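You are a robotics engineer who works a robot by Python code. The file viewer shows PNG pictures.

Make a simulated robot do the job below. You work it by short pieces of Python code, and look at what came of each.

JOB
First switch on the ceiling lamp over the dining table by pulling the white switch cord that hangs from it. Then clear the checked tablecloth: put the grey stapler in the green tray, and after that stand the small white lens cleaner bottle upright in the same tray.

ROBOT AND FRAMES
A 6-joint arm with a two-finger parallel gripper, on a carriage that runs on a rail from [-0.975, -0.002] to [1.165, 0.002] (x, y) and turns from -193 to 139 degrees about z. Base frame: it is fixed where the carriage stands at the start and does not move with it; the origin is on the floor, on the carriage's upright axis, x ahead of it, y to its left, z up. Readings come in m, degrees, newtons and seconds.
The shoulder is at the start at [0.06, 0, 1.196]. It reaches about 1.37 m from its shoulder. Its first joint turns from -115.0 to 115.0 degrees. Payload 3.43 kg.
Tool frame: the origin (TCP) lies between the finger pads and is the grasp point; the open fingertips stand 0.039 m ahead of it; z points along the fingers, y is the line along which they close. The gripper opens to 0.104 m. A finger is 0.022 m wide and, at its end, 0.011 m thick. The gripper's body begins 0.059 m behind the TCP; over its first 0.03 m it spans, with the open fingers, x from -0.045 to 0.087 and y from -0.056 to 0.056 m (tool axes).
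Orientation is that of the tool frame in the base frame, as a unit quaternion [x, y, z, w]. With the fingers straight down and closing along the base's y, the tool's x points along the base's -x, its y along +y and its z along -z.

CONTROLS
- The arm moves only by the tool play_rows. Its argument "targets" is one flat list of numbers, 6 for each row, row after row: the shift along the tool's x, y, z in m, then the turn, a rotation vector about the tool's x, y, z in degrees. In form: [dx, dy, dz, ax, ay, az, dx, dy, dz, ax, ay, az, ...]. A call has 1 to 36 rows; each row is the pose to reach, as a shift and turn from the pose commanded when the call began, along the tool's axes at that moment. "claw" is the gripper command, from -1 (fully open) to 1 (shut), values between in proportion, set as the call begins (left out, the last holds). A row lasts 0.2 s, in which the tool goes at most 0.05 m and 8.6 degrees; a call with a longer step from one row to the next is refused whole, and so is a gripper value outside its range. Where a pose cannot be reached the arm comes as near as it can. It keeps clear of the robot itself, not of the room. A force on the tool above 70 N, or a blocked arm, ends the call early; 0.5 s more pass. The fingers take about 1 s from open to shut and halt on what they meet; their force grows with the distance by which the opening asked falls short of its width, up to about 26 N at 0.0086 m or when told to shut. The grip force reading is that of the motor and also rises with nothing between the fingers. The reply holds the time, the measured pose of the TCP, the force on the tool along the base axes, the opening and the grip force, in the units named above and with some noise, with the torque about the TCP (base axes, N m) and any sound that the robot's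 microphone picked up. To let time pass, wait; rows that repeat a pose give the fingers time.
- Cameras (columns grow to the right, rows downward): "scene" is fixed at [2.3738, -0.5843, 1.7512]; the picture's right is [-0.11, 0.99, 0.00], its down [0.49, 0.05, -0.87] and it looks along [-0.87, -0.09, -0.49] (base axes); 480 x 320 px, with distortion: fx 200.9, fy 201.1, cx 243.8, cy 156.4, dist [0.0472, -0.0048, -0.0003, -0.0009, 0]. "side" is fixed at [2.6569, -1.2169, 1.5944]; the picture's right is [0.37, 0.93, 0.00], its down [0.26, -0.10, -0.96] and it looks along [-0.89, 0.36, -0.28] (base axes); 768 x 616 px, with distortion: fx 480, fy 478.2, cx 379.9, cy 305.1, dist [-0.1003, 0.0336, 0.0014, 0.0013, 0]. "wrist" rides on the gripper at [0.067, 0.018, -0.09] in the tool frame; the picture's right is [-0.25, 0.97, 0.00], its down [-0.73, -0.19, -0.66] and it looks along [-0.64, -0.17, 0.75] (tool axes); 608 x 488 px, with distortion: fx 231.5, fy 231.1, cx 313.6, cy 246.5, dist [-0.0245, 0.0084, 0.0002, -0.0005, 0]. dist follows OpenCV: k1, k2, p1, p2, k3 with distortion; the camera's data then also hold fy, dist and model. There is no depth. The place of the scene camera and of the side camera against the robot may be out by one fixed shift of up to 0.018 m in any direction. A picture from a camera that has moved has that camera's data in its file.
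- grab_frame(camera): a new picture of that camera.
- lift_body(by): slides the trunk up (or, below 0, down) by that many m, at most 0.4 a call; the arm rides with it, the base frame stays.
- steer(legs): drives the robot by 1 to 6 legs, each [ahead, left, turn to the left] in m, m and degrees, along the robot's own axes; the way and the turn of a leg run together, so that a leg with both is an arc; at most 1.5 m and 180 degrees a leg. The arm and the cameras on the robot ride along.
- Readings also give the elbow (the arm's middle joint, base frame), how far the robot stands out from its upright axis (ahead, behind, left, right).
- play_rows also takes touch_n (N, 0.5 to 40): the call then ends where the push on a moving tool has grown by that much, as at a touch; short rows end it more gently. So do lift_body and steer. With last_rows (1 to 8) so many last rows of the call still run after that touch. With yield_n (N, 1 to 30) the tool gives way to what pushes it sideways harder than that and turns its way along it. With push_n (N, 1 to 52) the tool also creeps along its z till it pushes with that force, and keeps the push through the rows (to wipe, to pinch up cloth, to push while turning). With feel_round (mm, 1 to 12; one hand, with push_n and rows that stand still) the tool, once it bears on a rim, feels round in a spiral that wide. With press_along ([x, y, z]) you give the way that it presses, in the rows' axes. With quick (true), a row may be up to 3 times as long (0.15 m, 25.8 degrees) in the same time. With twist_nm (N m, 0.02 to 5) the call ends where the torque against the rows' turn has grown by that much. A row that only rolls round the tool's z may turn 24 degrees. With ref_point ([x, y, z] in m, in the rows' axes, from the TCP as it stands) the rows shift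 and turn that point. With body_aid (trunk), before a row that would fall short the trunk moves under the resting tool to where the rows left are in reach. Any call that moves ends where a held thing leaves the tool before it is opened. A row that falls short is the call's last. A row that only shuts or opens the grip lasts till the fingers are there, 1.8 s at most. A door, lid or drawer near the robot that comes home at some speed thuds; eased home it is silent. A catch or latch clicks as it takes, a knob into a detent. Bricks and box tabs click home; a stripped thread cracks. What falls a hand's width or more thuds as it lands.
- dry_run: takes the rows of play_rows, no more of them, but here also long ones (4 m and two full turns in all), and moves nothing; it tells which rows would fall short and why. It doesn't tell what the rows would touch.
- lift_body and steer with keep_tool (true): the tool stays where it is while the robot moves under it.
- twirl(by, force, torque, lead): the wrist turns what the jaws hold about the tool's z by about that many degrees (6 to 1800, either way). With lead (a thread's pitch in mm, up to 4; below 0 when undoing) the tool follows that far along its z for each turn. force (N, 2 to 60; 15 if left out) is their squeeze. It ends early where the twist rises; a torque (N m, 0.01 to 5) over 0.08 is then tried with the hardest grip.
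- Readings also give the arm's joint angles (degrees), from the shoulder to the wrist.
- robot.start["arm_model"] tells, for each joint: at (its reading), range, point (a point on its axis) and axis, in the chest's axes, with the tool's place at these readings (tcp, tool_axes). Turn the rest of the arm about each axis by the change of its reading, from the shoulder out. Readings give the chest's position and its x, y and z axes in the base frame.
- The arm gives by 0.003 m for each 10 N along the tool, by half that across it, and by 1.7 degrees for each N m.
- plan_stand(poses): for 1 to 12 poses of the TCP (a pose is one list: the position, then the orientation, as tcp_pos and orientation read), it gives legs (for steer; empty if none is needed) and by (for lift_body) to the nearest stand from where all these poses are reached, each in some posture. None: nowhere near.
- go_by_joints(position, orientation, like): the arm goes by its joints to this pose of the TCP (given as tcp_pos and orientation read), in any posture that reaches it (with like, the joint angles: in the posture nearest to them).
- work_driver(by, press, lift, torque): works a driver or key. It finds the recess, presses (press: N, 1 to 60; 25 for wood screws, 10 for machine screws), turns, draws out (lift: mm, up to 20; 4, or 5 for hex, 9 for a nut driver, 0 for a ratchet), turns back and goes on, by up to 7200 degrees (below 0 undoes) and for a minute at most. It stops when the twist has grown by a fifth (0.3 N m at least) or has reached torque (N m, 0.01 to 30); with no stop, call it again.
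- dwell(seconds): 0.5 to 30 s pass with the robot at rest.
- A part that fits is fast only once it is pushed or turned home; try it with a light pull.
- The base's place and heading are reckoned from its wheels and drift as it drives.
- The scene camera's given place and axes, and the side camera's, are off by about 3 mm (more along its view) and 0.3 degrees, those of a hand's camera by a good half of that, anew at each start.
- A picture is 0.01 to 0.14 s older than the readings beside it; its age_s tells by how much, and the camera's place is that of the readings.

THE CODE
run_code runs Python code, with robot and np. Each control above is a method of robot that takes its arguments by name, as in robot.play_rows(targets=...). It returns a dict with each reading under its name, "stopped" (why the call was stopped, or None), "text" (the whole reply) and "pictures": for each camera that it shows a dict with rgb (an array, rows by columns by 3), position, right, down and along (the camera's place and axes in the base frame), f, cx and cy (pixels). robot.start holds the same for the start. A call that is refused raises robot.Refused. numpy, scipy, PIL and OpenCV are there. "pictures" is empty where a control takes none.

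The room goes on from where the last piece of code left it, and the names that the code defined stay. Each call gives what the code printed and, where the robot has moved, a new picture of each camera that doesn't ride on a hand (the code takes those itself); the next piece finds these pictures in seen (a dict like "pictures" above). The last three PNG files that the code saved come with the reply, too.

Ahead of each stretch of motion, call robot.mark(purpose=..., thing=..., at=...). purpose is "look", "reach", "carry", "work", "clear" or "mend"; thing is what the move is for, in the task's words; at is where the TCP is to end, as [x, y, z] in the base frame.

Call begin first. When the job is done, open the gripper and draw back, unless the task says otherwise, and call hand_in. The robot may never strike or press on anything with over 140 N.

Request:
begin()

```text
The code runs in /workdir/runs/start0.
time_s: 0.0
tcp_pos: [0.3918, -0.0439, 1.3143]
orientation: [0.061, 0.998, -0.001, -0.002]
contact_force: [-0.4, 0.0, -0.1]
torque: [0.02, 0.0, -0.03]
gripper_width: 0.104
grip_force: 0.1
joint angles: [7.6, -0.4, 0.0, 146.7, -0.1, 34.0, -0.5]
elbow: [0.102, -0.0045, 1.8875]
trunk travel left (down, up): [-0.811, 0.179]
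robot x, y, heading: [-0.0001, -0.0026, -0.1]
stands out: [1.395, 1.205, 0.384, 0.247]
chest position: [0.0009, -0.0008, 1.1954]
chest axes: [[1.0, 0.0, 0.0], [0.0, 1.0, 0.0], [0.0, 0.0, 1.0]]
at 0 s; pictures: scene, side
```

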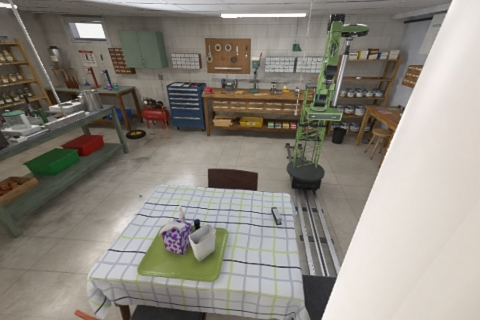

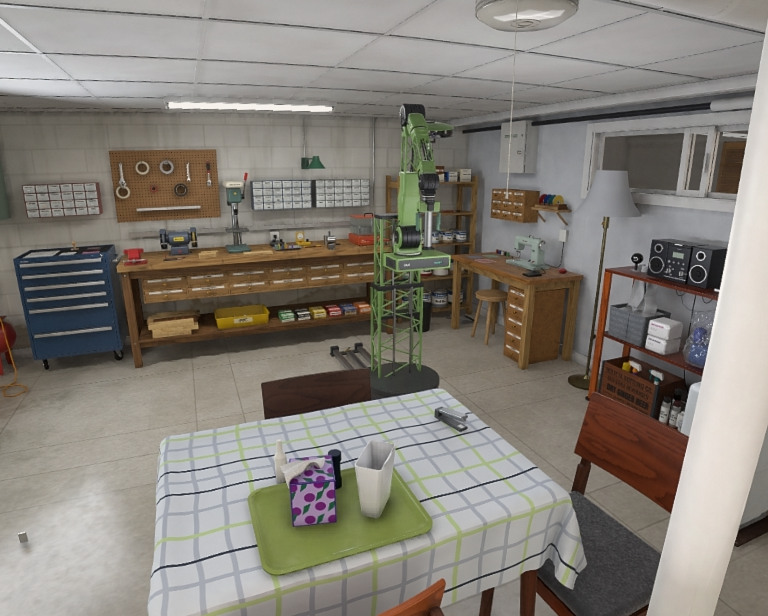

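```python
import numpy as np, cv2
from PIL import Image
print(robot.start.keys())
print(robot.start['arm_model'])
P=robot.start['pictures']
for k,v in P.items():
    print(k,{a:b for a,b in v.items() if a!='rgb'})
w=robot.grab_frame(camera='wrist')
print(w['text'])
W0=w['pictures']['wrist']
print({a:b for a,b in W0.items() if a!='rgb'})
def save(rgb,name,box=None,s=1):
    im=Image.fromarray(np.asarray(rgb).astype(np.uint8))
    if box: im=im.crop(box)
    if s!=1: im=im.resize((int(im.width*s),int(im.height*s)),Image.BICUBIC)
    im.save(name)
save(W0['rgb'],'w.png',s=2)
save(P['side']['rgb'],'s1.png',(220,380,500,600),4)
save(P['scene']['rgb'],'s2.png',(80,160,340,320),4)
```

```text
dict_keys(['stopped', 'text', 'time_s', 'tcp_pos', 'orientation', 'contact_force', 'torque', 'gripper_width', 'grip_force', 'joint angles', 'elbow', 'trunk travel left (down, up)', 'robot x, y, heading', 'stands out', 'chest position', 'chest axes', 'pictures', 'arm_model'])
{'at': [7.58, -0.41, 0.0, 146.68, -0.14, 34.0, -0.45], 'range': [[-112.0, 112.0], [-18.0, 155.0], [0.0, 0.0], [2.0, 147.0], [-164.0, 164.0], [-115.0, 115.0], [-172.0, 172.0]], 'point': [[0.06, 0.0, -0.1], [0.06, 0.0, 0.0], [0.0585, 0.0002, 0.207], [0.1011, -0.0055, 0.6903], [0.2204, -0.0213, 0.5937], [0.3926, -0.0442, 0.3335], [0.3923, -0.0443, 0.2635]], 'axis': [[0.0, 0.0, -1.0], [0.1319, 0.9913, 0.0], [0.0, 0.0, 0.0], [0.1319, 0.9913, 0.0], [0.5504, -0.0732, -0.8317], [0.1298, 0.9915, -0.0014], [-0.0049, -0.0007, -1.0]], 'slides': [False, False, False, False, False, False, False], 'tcp': [0.3915, -0.0444, 0.119], 'tool_axes': [[-0.9925, 0.122, 0.0048], [0.122, 0.9925, -0.0013], [-0.0049, -0.0007, -1.0]]}
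scene {'position': array([ 2.3738, -0.5843,  1.7512]), 'right': array([-0.1062,  0.9943,  0.    ]), 'down': array([ 0.4897,  0.0523, -0.8703]), 'along': array([-0.8654, -0.0925, -0.4924]), 'f': 200.9, 'cx': 243.8, 'cy': 156.4, 'fy': 201.1, 'dist': array([ 0.0472, -0.0048, -0.0003, -0.0009,  0.    ]), 'model': 'radial', 'age_s': 0.095}
wrist {'position': array([ 0.3277, -0.0186,  1.4043]), 'right': array([ 0.3691,  0.9294, -0.0025]), 'down': array([ 0.7042, -0.2779,  0.6534]), 'along': array([ 0.6065, -0.2429, -0.757 ]), 'f': 231.5, 'cx': 313.6, 'cy': 246.5, 'fy': 231.1, 'dist': array([-0.0245,  0.0084,  0.0002, -0.0005,  0.    ]), 'model': 'radial', 'age_s': 0.028}
side {'position': array([ 2.6569, -1.2169,  1.5944]), 'right': array([0.3736, 0.9276, 0.    ]), 'down': array([ 0.2572, -0.1036, -0.9608]), 'along': array([-0.8912,  0.359 , -0.2773]), 'f': 480.0, 'cx': 379.9, 'cy': 305.1, 'fy': 478.2, 'dist': array([-0.1003,  0.0336,  0.0014,  0.0013,  0.    ]), 'model': 'radial', 'age_s': 0.047}
taken
{'position': array([ 0.3277, -0.0186,  1.4043]), 'right': array([ 0.3691,  0.9294, -0.0025]), 'down': array([ 0.7042, -0.2779,  0.6534]), 'along': array([ 0.6065, -0.2429, -0.757 ]), 'f': 231.5, 'cx': 313.6, 'cy': 246.5, 'fy': 231.1, 'dist': array([-0.0245,  0.0084,  0.0002, -0.0005,  0.    ]), 'model': 'radial', 'age_s': 0.028}
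at 0 s; pictures: w.png, s1.png, s2.png
```

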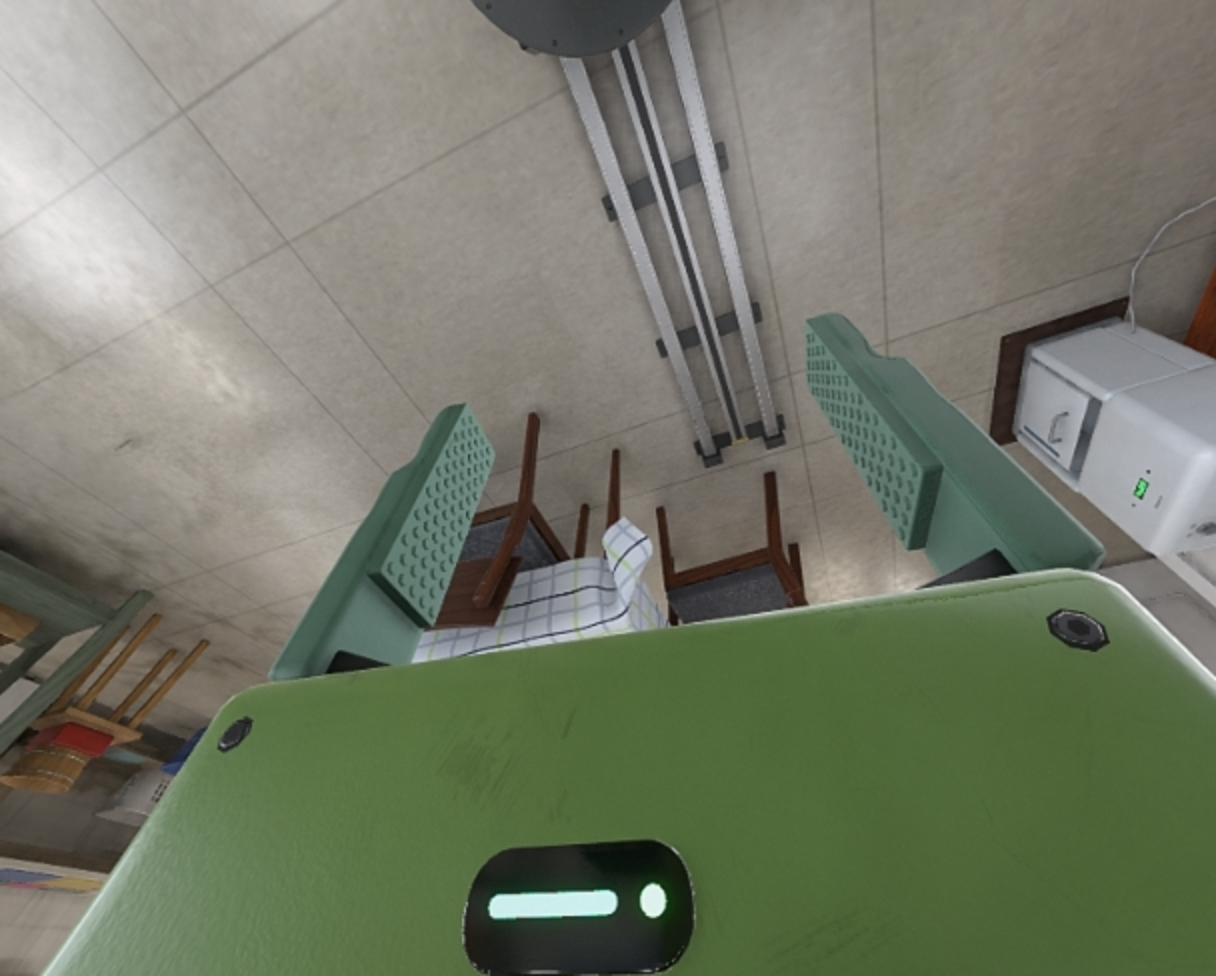

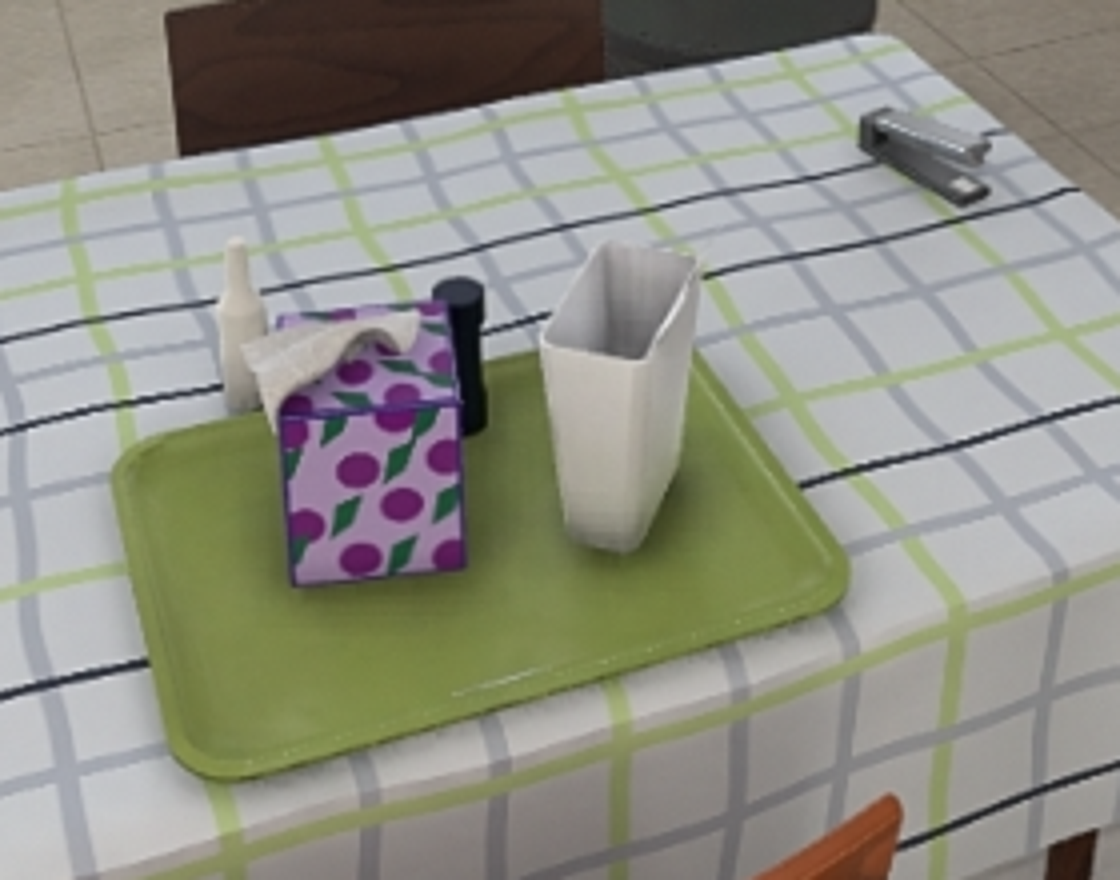

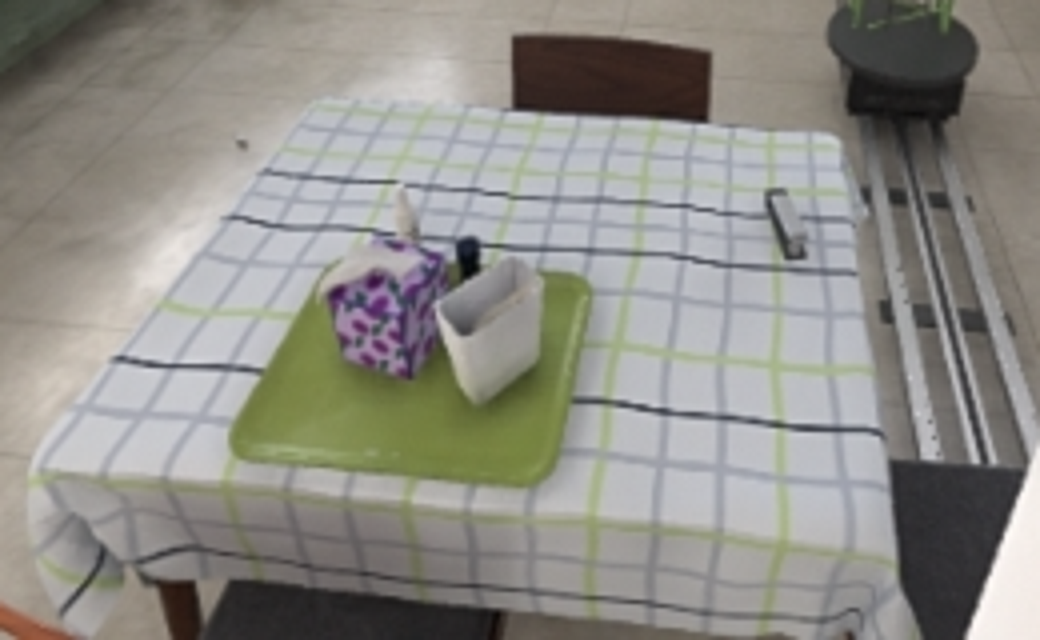

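```python
save(P['side']['rgb'],'s1.png',(440,0,620,240),5)
save(P['scene']['rgb'],'s2.png',(260,0,400,160),7)
save(P['scene']['rgb'],'s3.png',None,3)
```

```text
at 0 s; pictures: s1.png, s2.png, s3.png
```

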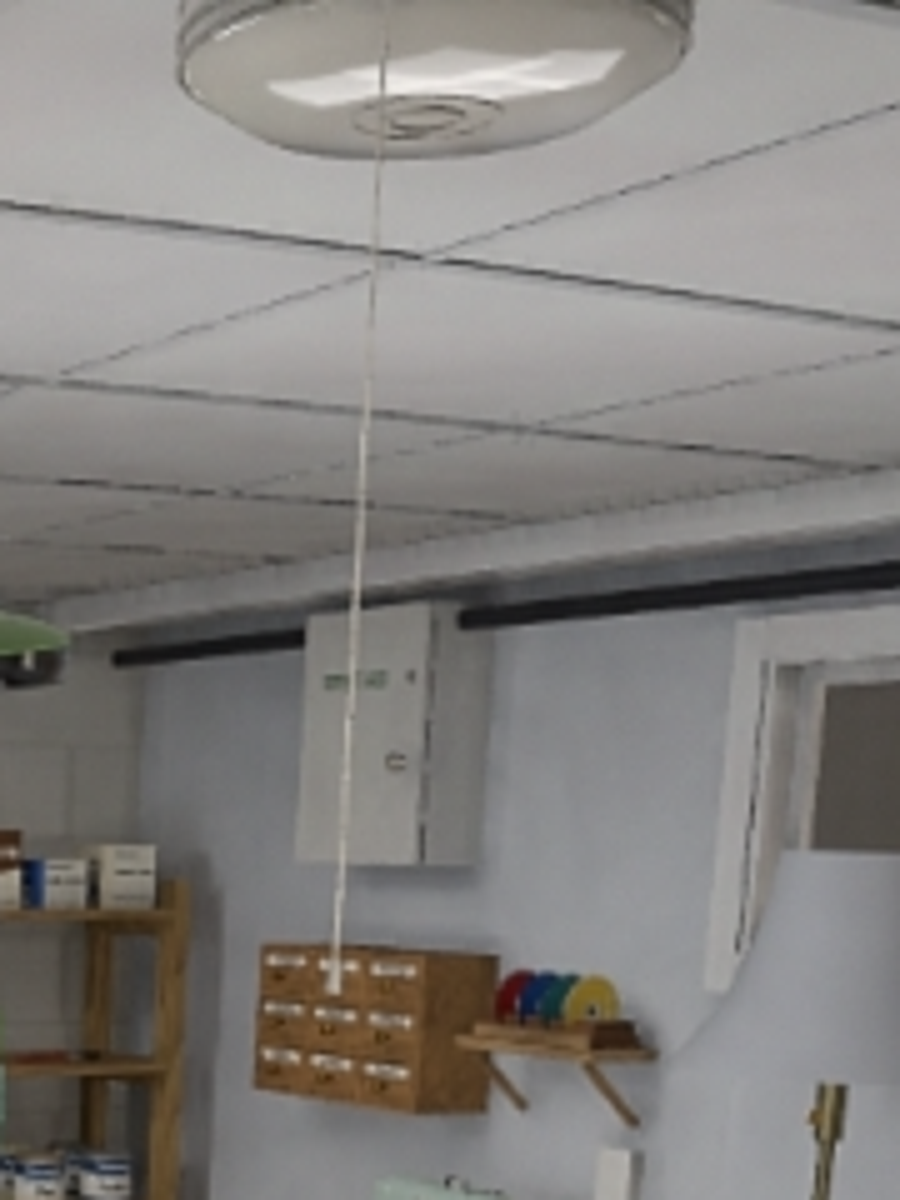

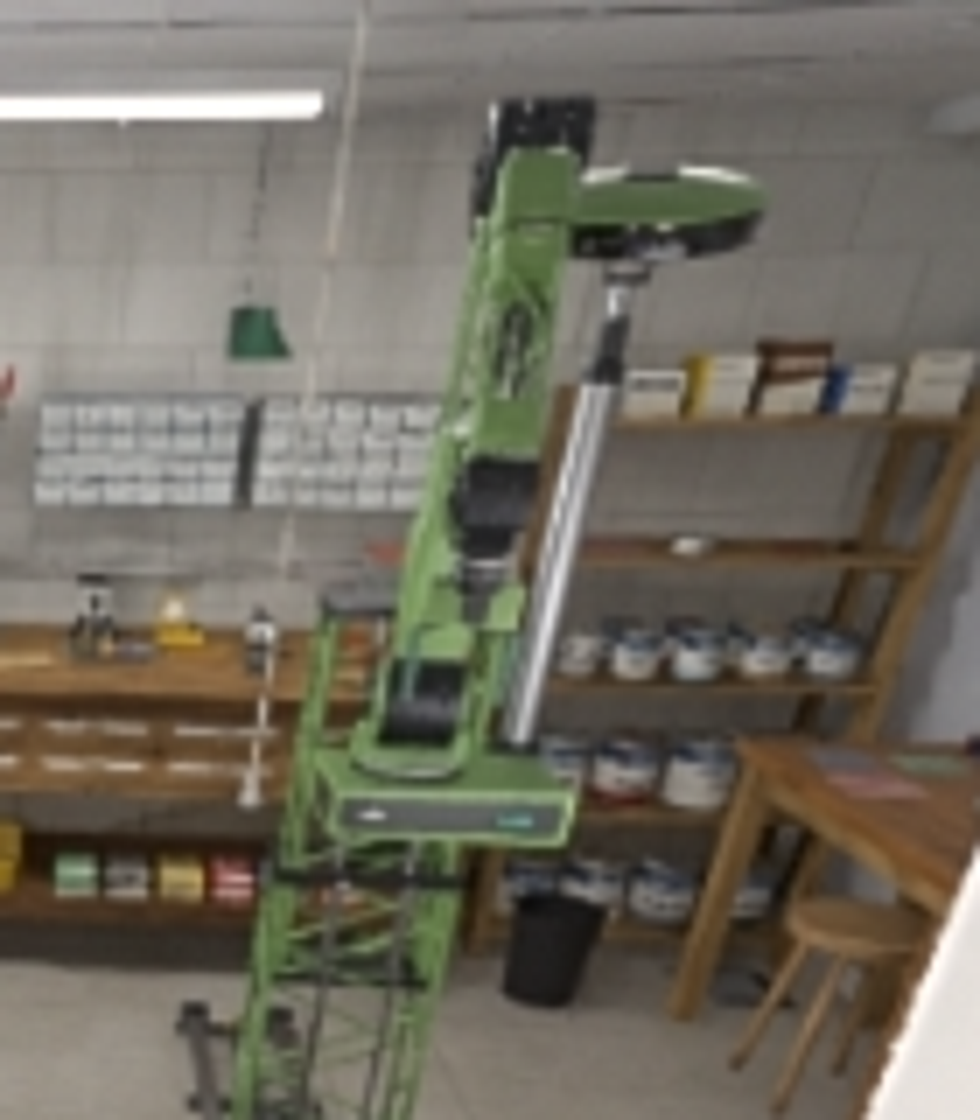

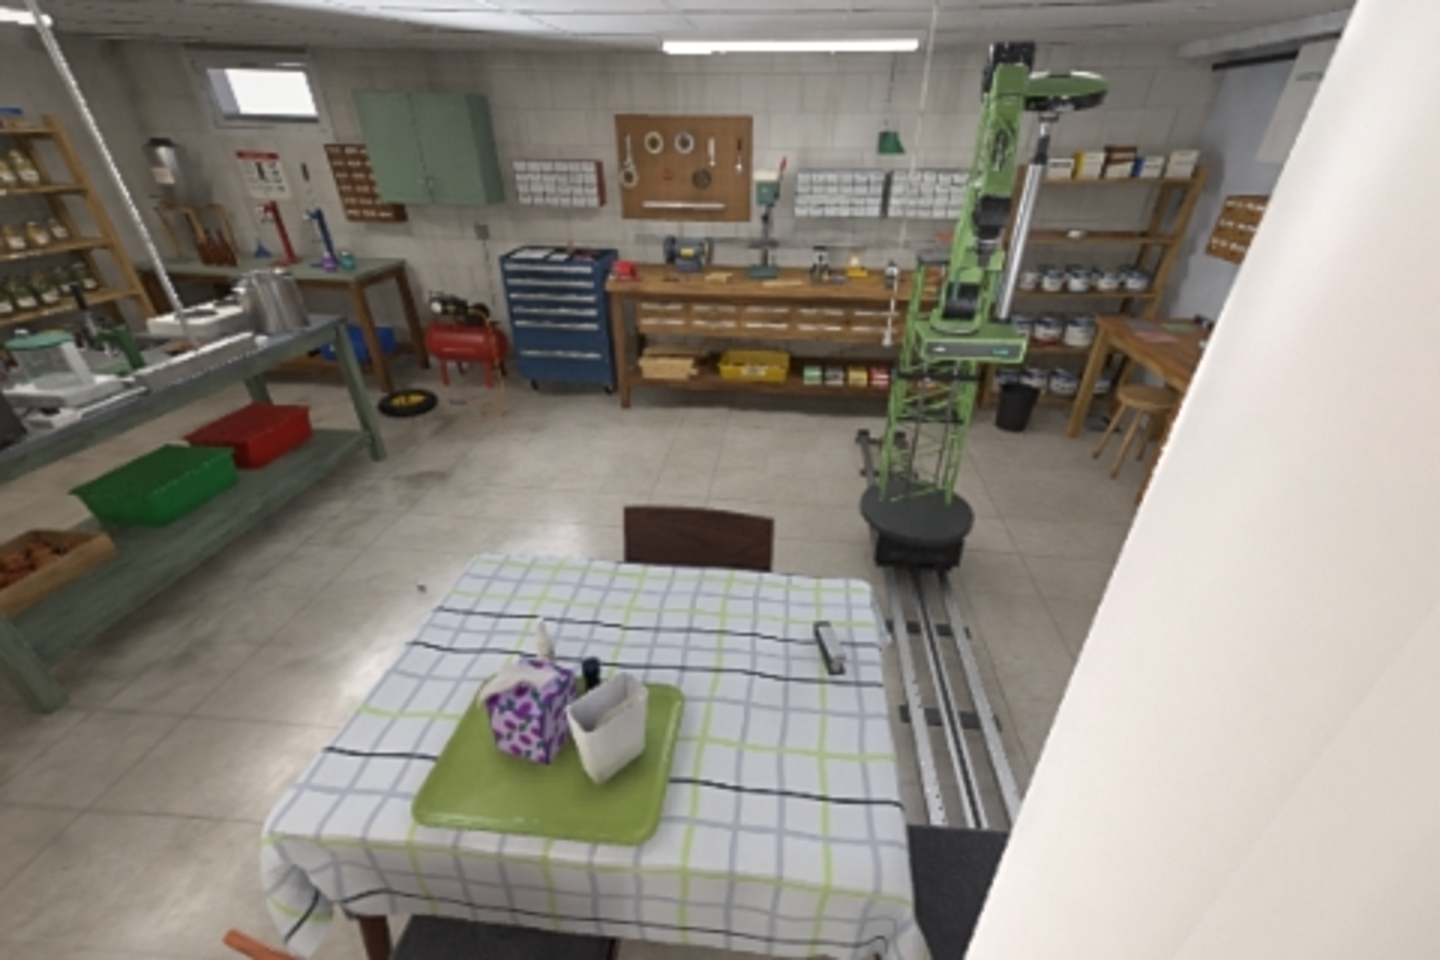

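```python
from scipy.spatial.transform import Rotation as R, Slerp
def Kd(c): return np.array([[c['f'],0,c['cx']],[0,c.get('fy',c['f']),c['cy']],[0,0,1.]]), np.array(c.get('dist',np.zeros(5)),float)
def ray(c,uv):
    K,d=Kd(c)
    p=cv2.undistortPointsIter(np.array([[uv]],float),K,d,None,None,(cv2.TERM_CRITERIA_COUNT|cv2.TERM_CRITERIA_EPS,100,1e-9))[0,0]
    v=c['right']*p[0]+c['down']*p[1]+c['along']
    return np.array(c['position'],float),v/np.linalg.norm(v)
def proj(c,X):
    K,d=Kd(c)
    X=np.atleast_2d(X)-c['position']
    Y=np.stack([X@c['right'],X@c['down'],X@c['along']],1)
    return cv2.projectPoints(Y,np.zeros(3),np.zeros(3),K,d)[0][:,0]
def tri(*obs):
    A=np.zeros((3,3));b=np.zeros(3);rs=[]
    for c,uv in obs:
        o,v=ray(c,uv);M=np.eye(3)-np.outer(v,v);A+=M;b+=M@o;rs.append((o,M))
    X=np.linalg.solve(A,b)
    return X.round(4),[round(float(np.linalg.norm(M@(X-o))),4) for o,M in rs]
def onz(c,uv,z):
    o,v=ray(c,uv);return (o+v*(z-o[2])/v[2]).round(4)
SC,SD=P['scene'],P['side']
def cr(x0,y0,s): return lambda u,v:(x0+u/s-.5,y0+v/s-.5)
print('cord end',tri((SD,cr(440,0,5)(334,993)),(SC,cr(260,0,7)(250,806))))
a=cr(220,380,4);b=cr(80,160,4)
for n,p,q in [('bottle top',(236,240),(401,185)),('dark top',(458,291),(467,245)),('stapler front base',(970,200),(795,256)),('stapler rear top',(875,114),(776,192)),
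  ('tray corner near-left',(205,770),(236,452)),('tray corner near right',(845,595),(545,482)),('table far right corner',(900,38),(836,136)),('tissue box bottom corner',(466,568),(412,379)),('tissue top corner',(460,402),(404,314)),('white cont bottom',(615,552),(480,404)),('chair top left',(166,14),(513,36))]:
    print(n,tri((SD,a(*p)),(SC,b(*q))))
```

```text
cord end (array([ 1.6554, -0.4756,  1.5247]), [0.0006, 0.0006])
bottle top (array([ 1.524 , -1.0538,  0.9051]), [0.0048, 0.0048])
dark top (array([ 1.6125, -0.9274,  0.8901]), [0.0048, 0.0048])
stapler front base (array([ 1.4897, -0.4657,  0.7865]), [0.0053, 0.0053])
stapler rear top (array([ 1.385 , -0.495 ,  0.8165]), [0.003, 0.003])
tray corner near-left (array([ 1.8527, -1.1397,  0.7923]), [0.0019, 0.0019])
tray corner near right (array([ 1.8534, -0.7684,  0.7889]), [0.0039, 0.0039])
table far right corner (array([ 1.2164, -0.3801,  0.7952]), [0.0092, 0.0092])
tissue box bottom corner (array([ 1.7469, -0.9675,  0.7894]), [0.0057, 0.0057])
tissue top corner (array([ 1.7381, -0.9646,  0.9016]), [0.0058, 0.0058])
white cont bottom (array([ 1.7616, -0.8753,  0.7801]), [0.0018, 0.0018])
chair top left (array([ 1.017 , -1.0273,  0.8418]), [0.0044, 0.0044])
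at 0 s; pictures: none, as the robot has not moved
```

```python
def topdown(c,z,x0,x1,y0,y1,res=0.001,grid=0.05):
    xs=np.arange(x0,x1,res);ys=np.arange(y0,y1,res)
    XX,YY=np.meshgrid(xs,ys,indexing='ij')
    pts=np.stack([XX.ravel(),YY.ravel(),np.full(XX.size,z)],1)
    uv=proj(c,pts).astype(np.float32)
    dep=(pts-c['position'])@c['along']; uv[dep<0.02]=-1e3
    uv=uv.reshape(len(xs),len(ys),2)
    im=cv2.remap(np.ascontiguousarray(c['rgb']).astype(np.uint8),uv[...,0],uv[...,1],cv2.INTER_CUBIC)
    ov=im.copy()
    for x in np.arange(np.ceil(x0/grid)*grid,x1,grid):
        r=int(round((x-x0)/res));cv2.line(ov,(0,r),(im.shape[1],r),(255,0,0),1);cv2.putText(im,'%.2f'%x,(2,r-2),0,0.45,(255,0,0),1);cv2.putText(ov,'%.2f'%x,(2,r-2),0,0.45,(255,0,0),1)
    for y in np.arange(np.ceil(y0/grid)*grid,y1,grid):
        k=int(round((y-y0)/res));cv2.line(ov,(k,0),(k,im.shape[0]),(255,0,0),1);cv2.putText(im,'%.2f'%y,(k+2,12),0,0.4,(255,0,0),1);cv2.putText(ov,'%.2f'%y,(k+2,12),0,0.4,(255,0,0),1)
    return cv2.addWeighted(im,0.7,ov,0.3,0)
save(topdown(SC,0.78,1.1,2.0,-1.35,-0.3),'t1.png')
save(topdown(SD,0.78,1.1,2.0,-1.35,-0.3),'t2.png')
save(SD['rgb'],'s3.png',None,2)
```

```text
at 0 s; pictures: t1.png, t2.png, s3.png
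```

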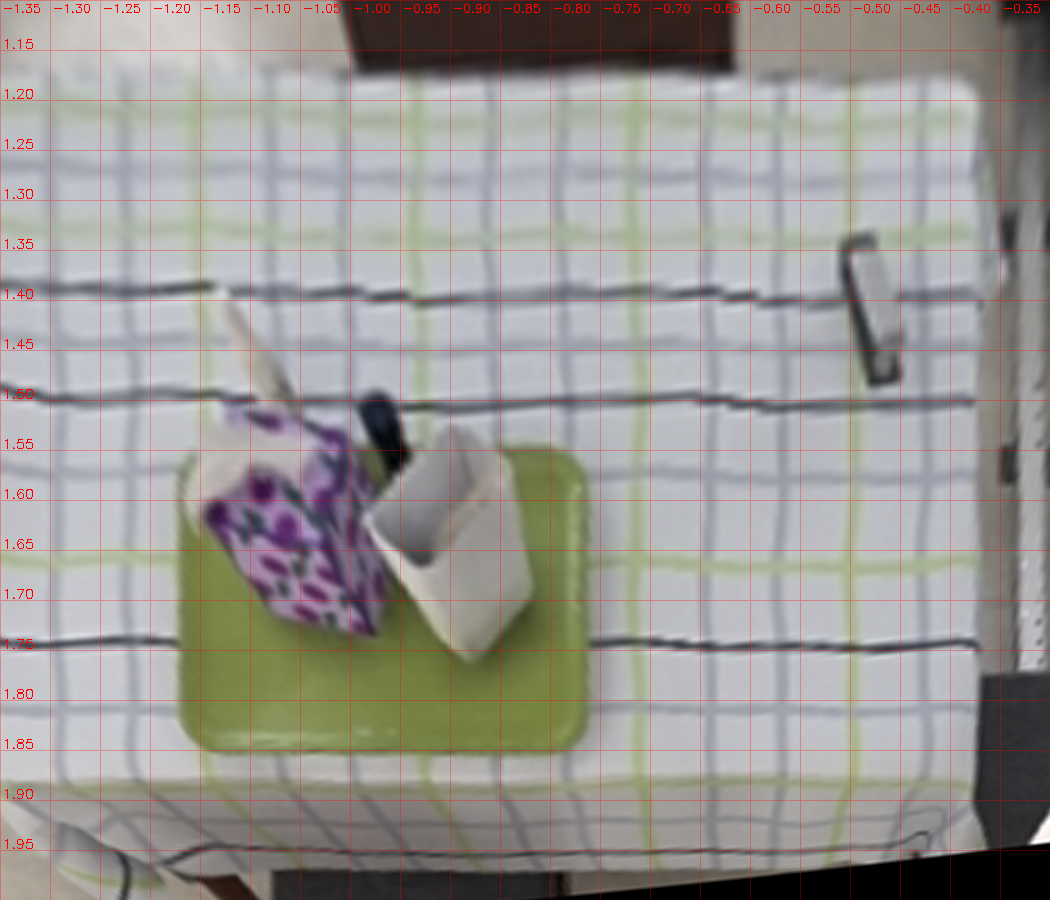

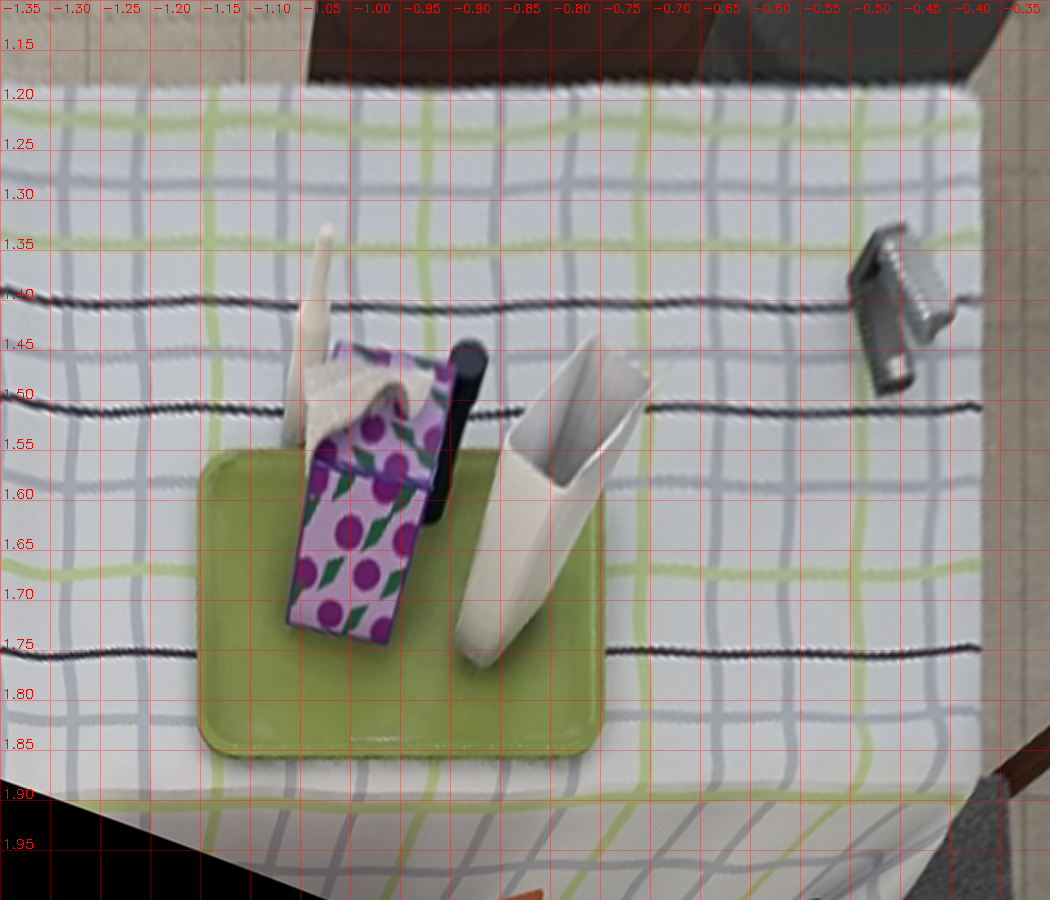

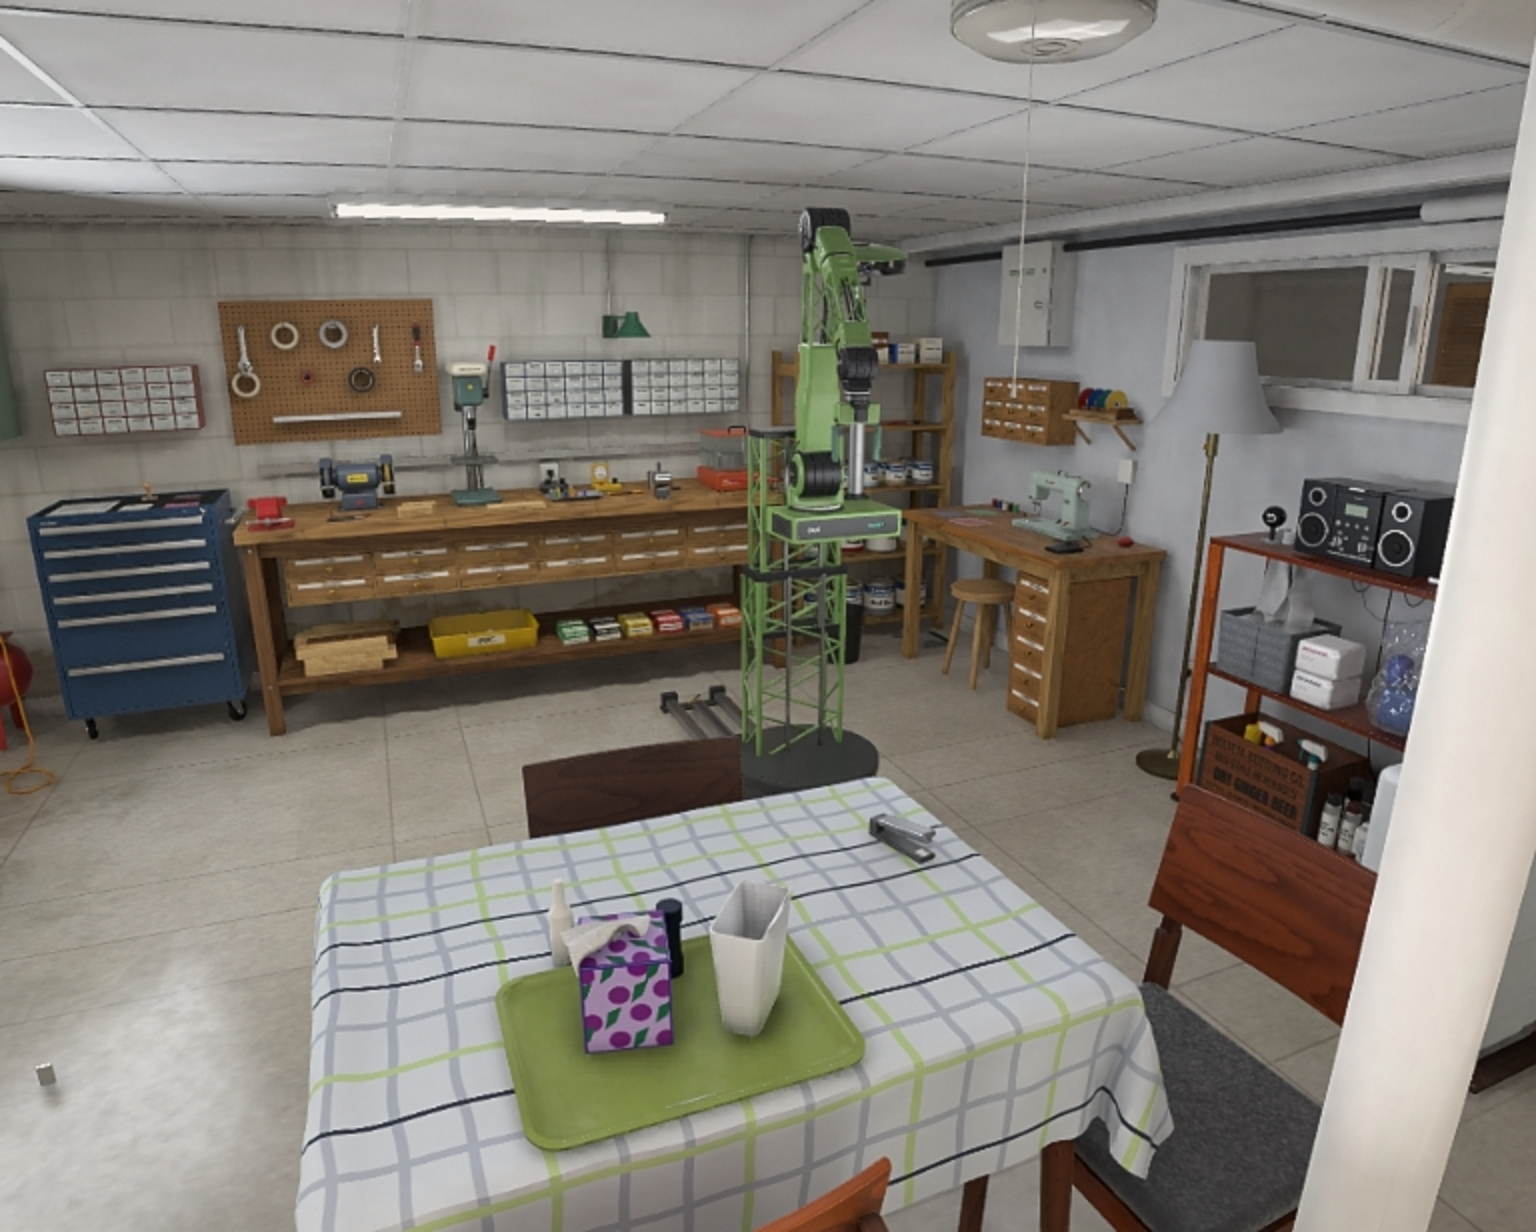

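```python
from scipy.optimize import least_squares
AM=robot.start['arm_model']
def Rtool(z,x):
    z=np.array(z,float);z/=np.linalg.norm(z);x=np.array(x,float);x=x-z*(x@z);x/=np.linalg.norm(x)
    return R.from_matrix(np.stack([x,np.cross(z,x),z],1))
def Rhp(head,pitch):
    # head: azimuth (deg) the hand faces; pitch 0 = fingers down, 90 = level
    h,p=np.radians([head,pitch]);f=np.array([np.cos(h),np.sin(h),0]);u=np.array([0,0,1.])
    return Rtool(f*np.sin(p)-u*np.cos(p),-f*np.cos(p)-u*np.sin(p))
def fk(q,chest):
    cp,cR=chest
    T=np.eye(4);T[:3,:3]=cR;T[:3,3]=cp;pts=[]
    for i in range(7):
        p=np.array(AM['point'][i]);ax=np.array(AM['axis'][i])
        pts.append(T[:3,:3]@p+T[:3,3])
        if np.linalg.norm(ax)<.5: continue
        Ri=R.from_rotvec(ax/np.linalg.norm(ax)*np.radians(q[i]-AM['at'][i])).as_matrix()
        Ti=np.eye(4);Ti[:3,:3]=Ri;Ti[:3,3]=p-Ri@p;T=T@Ti
    return T[:3,:3]@np.array(AM['tcp'])+T[:3,3],R.from_matrix(T[:3,:3]@np.array(AM['tool_axes']).T),np.array(pts)
IDX=[0,1,3,4,5,6]
def ik(p,Rt,chest,q0=None):
    q0=np.array(AM['at'] if q0 is None else q0,float)
    lo=np.array([AM['range'][i][0] for i in IDX]);hi=np.array([AM['range'][i][1] for i in IDX])
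    def f(x):
        q=np.zeros(7);q[IDX]=x;a,b,_=fk(q,chest)
        return np.r_[a-p,0.3*(b*Rt.inv()).as_rotvec()]
    s=least_squares(f,np.clip(q0[IDX],lo+.1,hi-.1),bounds=(lo,hi),x_scale=30)
    q=np.zeros(7);q[IDX]=s.x
    return q,np.linalg.norm(s.fun)
def chest_at(x,h,z): return (np.array([x,0,z]),R.from_euler('z',h,degrees=True).as_matrix())
poses={'precord':([1.57,-0.39,1.53],Rhp(-45,90)),'cord':([1.655,-0.476,1.535],Rhp(-45,90)),'stapler':([1.43,-0.48,0.825],Rhp(15,0)),'stapler2':([1.43,-0.48,0.825],Rhp(-165,0)),
'place':([1.80,-0.98,0.825],Rhp(-90,0)),'placeup':([1.80,-0.98,1.0],Rhp(-90,0)),'bottle':([1.525,-1.055,0.87],Rhp(-70,0)),'bplace':([1.595,-0.82,0.87],Rhp(-70,0))}
for ch in [(1.16,-50,1.196),(1.16,-50,1.05),(1.16,0,1.05)]:
    print(ch)
    for n,(p,r) in poses.items():
        q,e=ik(np.array(p),r,chest_at(*ch),[0,30,0,90,0,40,0]);print('  ',n,q.round(0),round(e,4),fk(q,chest_at(*ch))[2][3].round(2))
print(robot.plan_stand(poses=[list(p)+list(r.as_quat()) for n,(p,r) in poses.items() if n!='stapler2']))
print('lamp',onz(SD,cr(440,0,5)(428,118),2.0),onz(SD,cr(440,0,5)(428,118),2.05))
o,v=ray(SD,cr(440,0,5)(385,20));t=(1.655-o[0])/v[0];print(o+v*t)
print('head',tri((SD,(441,129)),(SC,cr(260,0,7)(660,205))))
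```

```text
(1.16, -50, 1.196)
   precord [ -9.  -5.   0. 147.   5. -50.  -3.] 0.0235 [ 1.19 -0.04  1.89]
   cord [ -8.   5.   0. 139.   3. -54.  -2.] 0.0 [ 1.28 -0.12  1.88]
   stapler [ 12.  62.   0. 141.   0. -23. -77.] 0.0 [ 1.5  -0.6   1.48]
   stapler2 [ 12.  62.   0. 141.   0. -23. 103.] 0.0 [ 1.49 -0.6   1.48]
   place [ 7. 83.  0. 37. -0. 60. 33.] 0.0 [ 1.57 -0.63  1.23]
   placeup [ 7. 72.  0. 42.  0. 66. 33.] 0.0 [ 1.56 -0.61  1.36]
   bottle [22. 74.  0. 55. -0. 50. -2.] 0.0 [ 1.41 -0.69  1.34]
   bplace [13. 62.  0. 93. -0. 25.  7.] 0.0 [ 1.49 -0.61  1.48]
(1.16, -50, 1.05)
   precord [ -9. -14.   0. 136.   7. -32.  -6.] 0.0 [1.1  0.04 1.73]
   cord [ -8.  -4.   0. 126.   5. -32.  -4.] 0.0 [ 1.2  -0.05  1.74]
   stapler [ 12.  45.   0. 144.   0. -10. -77.] 0.0 [ 1.45 -0.51  1.5 ]
   stapler2 [ 12.  45.   0. 144.   0. -10. 103.] 0.0 [ 1.45 -0.51  1.5 ]
   place [ 7. 74.  0. 42.  0. 64. 33.] 0.0 [ 1.56 -0.61  1.2 ]
   placeup [ 7. 67.  0. 37.  0. 76. 33.] 0.0 [ 1.55 -0.59  1.28]
   bottle [22. 66.  0. 57.  0. 57. -2.] 0.0 [ 1.4  -0.66  1.29]
   bplace [13. 52.  0. 94. -0. 34.  7.] 0.0 [ 1.46 -0.56  1.44]
(1.16, 0, 1.05)
   precord [ 50. -13.   0. 134. -10. -32.   8.] 0.0 [1.15 0.08 1.73]
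   cord [ 49.  -2.   0. 125.  -7. -32.   6.] 0.0 [ 1.23 -0.01  1.74]
   stapler [ 66.  45.   0. 140.   0.  -6. -81.] 0.0 [ 1.43 -0.48  1.5 ]
   stapler2 [ 66.  45.   0. 140.   0.  -6.  99.] 0.0 [ 1.43 -0.48  1.5 ]
   place [59. 79.  0. 29.  0. 72. 31.] 0.0 [ 1.57 -0.59  1.13]
   placeup [59. 74.  0. 18.  0. 87. 31.] 0.0 [ 1.56 -0.58  1.19]
   bottle [74. 70.  0. 46.  0. 64. -4.] 0.0 [ 1.4  -0.64  1.24]
   bplace [65. 54.  0. 89. -0. 38.  5.] 0.0 [ 1.46 -0.53  1.42]
{'stopped': None, 'text': 'legs: None\nby: None', 'legs': None, 'by': None, 'pictures': {}}
lamp [ 1.4543 -0.2944  2.    ] [ 1.306  -0.1807  2.05  ]
[ 1.655      -0.47555235  1.97149023]
head (array([0.1863, 0.1419, 1.8207]), [0.01, 0.01])
at 0 s; pictures: scene, side
```

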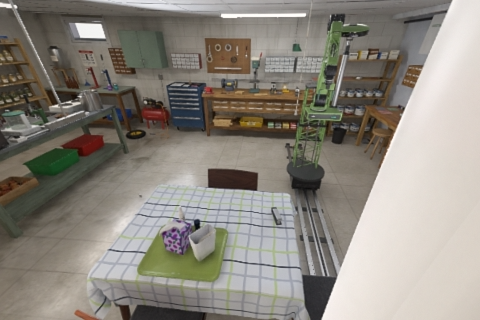

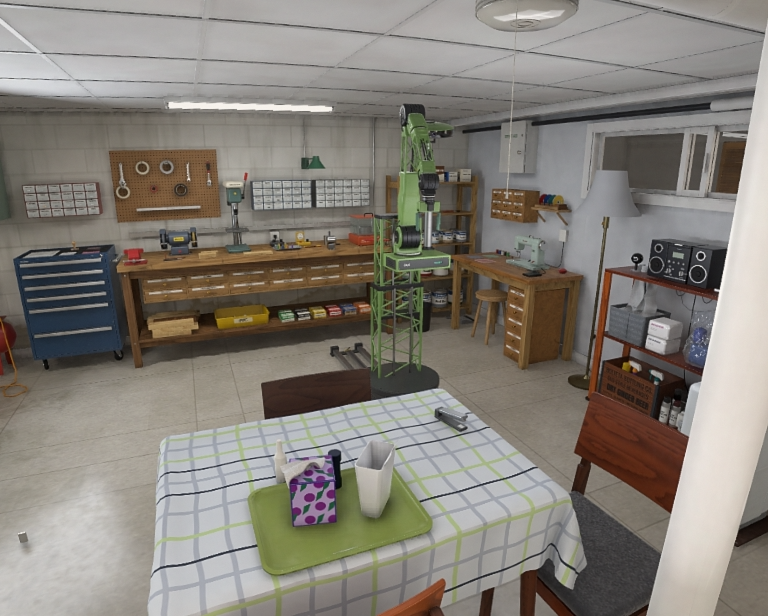

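```python
def pl(names): return robot.plan_stand(poses=[[float(x) for x in list(poses[n][0])+list(poses[n][1].as_quat())] for n in names])['text'].replace('\n',' ')
for n in poses: print(n,pl([n]))
print(pl(['precord','cord']));print(pl(['stapler','place','placeup']));print(pl(['cord','stapler','place','placeup']));print(pl(['bottle','bplace']))
```

```text
precord legs: [[0.523, 0.001, 0.0]] by: 0.0
cord legs: [[0.598, 0.0012, 0.0]] by: 0.1
stapler legs: [[0.598, 0.0012, 0.0], [0.0, 0.0, -15.0]] by: 0.0
stapler2 legs: [[0.598, 0.0012, 0.0], [0.0, 0.0, -15.0]] by: 0.0
place legs: None by: None
placeup legs: None by: None
bottle legs: [[1.1612, 0.0023, 0.0], [0.0, 0.0, -60.0]] by: 0.0
bplace legs: [[1.1612, 0.0023, 0.0], [0.0, 0.0, 15.0]] by: 0.0
legs: [[0.598, 0.0012, 0.0]] by: 0.1
legs: None by: None
legs: None by: None
legs: [[1.1612, 0.0023, 0.0], [0.0, 0.0, -60.0]] by: 0.0
at 0 s; pictures: scene, side
```

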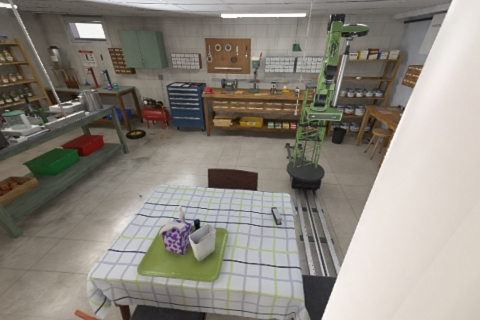

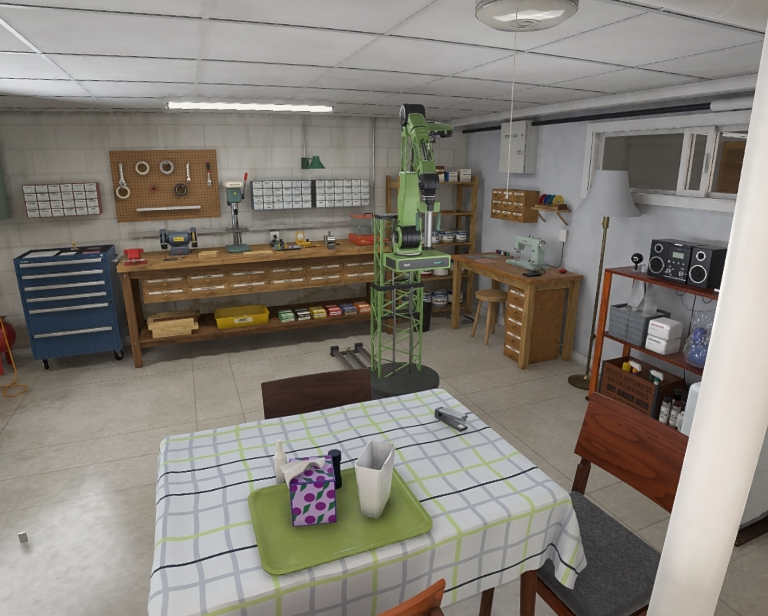

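```python
last=robot.start
def show(r):
    global last
    last=r
    print(r['text'])
robot.mark(purpose='reach',thing='white switch cord',at=[1.655,-0.476,1.535])
r=robot.steer(legs=[[1.16,0.0023,0.0],[0.0,0.0,-37.0]])
show(r)
```

```text
time_s: 7.7
tcp_pos: [1.4383, -0.2628, 1.314]
orientation: [0.366, 0.931, 0.0, -0.002]
contact_force: [-0.3, 0.0, 0.1]
torque: [0.0, 0.0, 0.01]
gripper_width: 0.104
grip_force: 0.0
joint angles: [7.7, -0.4, 0.0, 146.7, 0.0, 34.0, -0.7]
elbow: [1.2269, -0.061, 1.8897]
trunk travel left (down, up): [-0.811, 0.179]
robot x, y, heading: [1.1533, 0.0028, -35.9]
stands out: [0.457, 1.98, 0.384, 1.496]
chest position: [1.148, 0.0023, 1.1952]
chest axes: [[0.809, -0.5878, 0.0], [0.5878, 0.809, 0.0001], [0.0, -0.0001, 1.0]]
at 8 s; pictures: scene, side
```

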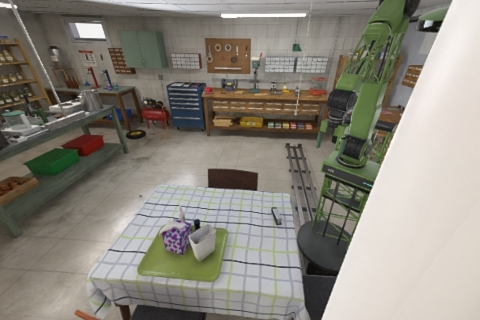

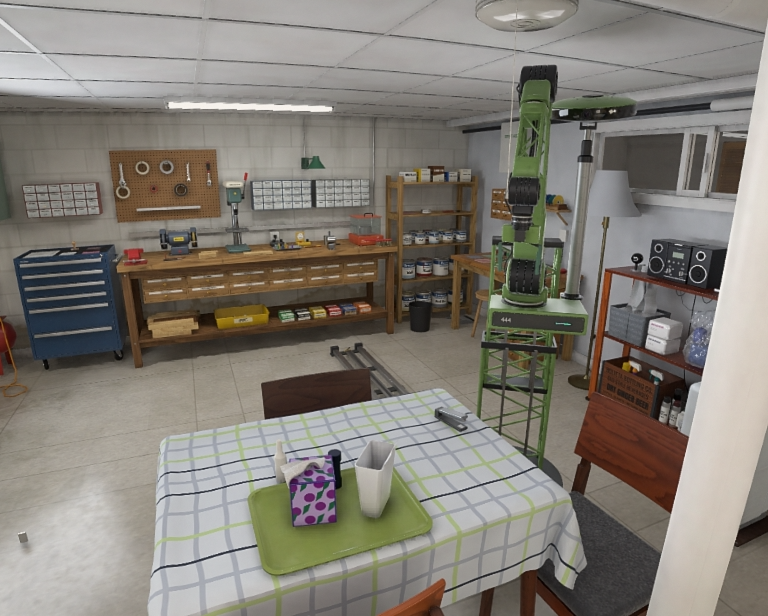

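```python
def grab(c): return robot.grab_frame(camera=c)['pictures'][c]
W1=grab('wrist');save(W1['rgb'],'w.png',s=2)
def pose(): return np.array(last['tcp_pos'],float),R.from_quat(last['orientation'])
def chest(): return np.array(last['chest position']),np.array(last['chest axes']).T
p,Rt=pose()
print(fk(last['joint angles'],chest())[0],p)
def overlay(c,pts,name,box,s):
    im=Image.fromarray(c['rgb']).crop(box);im=np.array(im.resize((int(im.width*s),int(im.height*s)),Image.BICUBIC))
    for uv in proj(c,np.array(pts)):
        cv2.circle(im,(int((uv[0]+.5-box[0])*s),int((uv[1]+.5-box[1])*s)),3,(255,0,0),-1)
    Image.fromarray(im).save(name)
tips=[p+Rt.apply([sx*.011,sy*.052,.039]) for sx in(-1,1) for sy in(-1,1)]
overlay(seen['side'],tips,'s1.png',(470,160,580,280),8)
overlay(seen['scene'],tips,'s2.png',(280,80,380,170),10)
```

```text
[ 1.43821413 -0.26392633  1.31403468] [ 1.4383 -0.2628  1.314 ]
at 8 s; pictures: w.png, s1.png, s2.png
```

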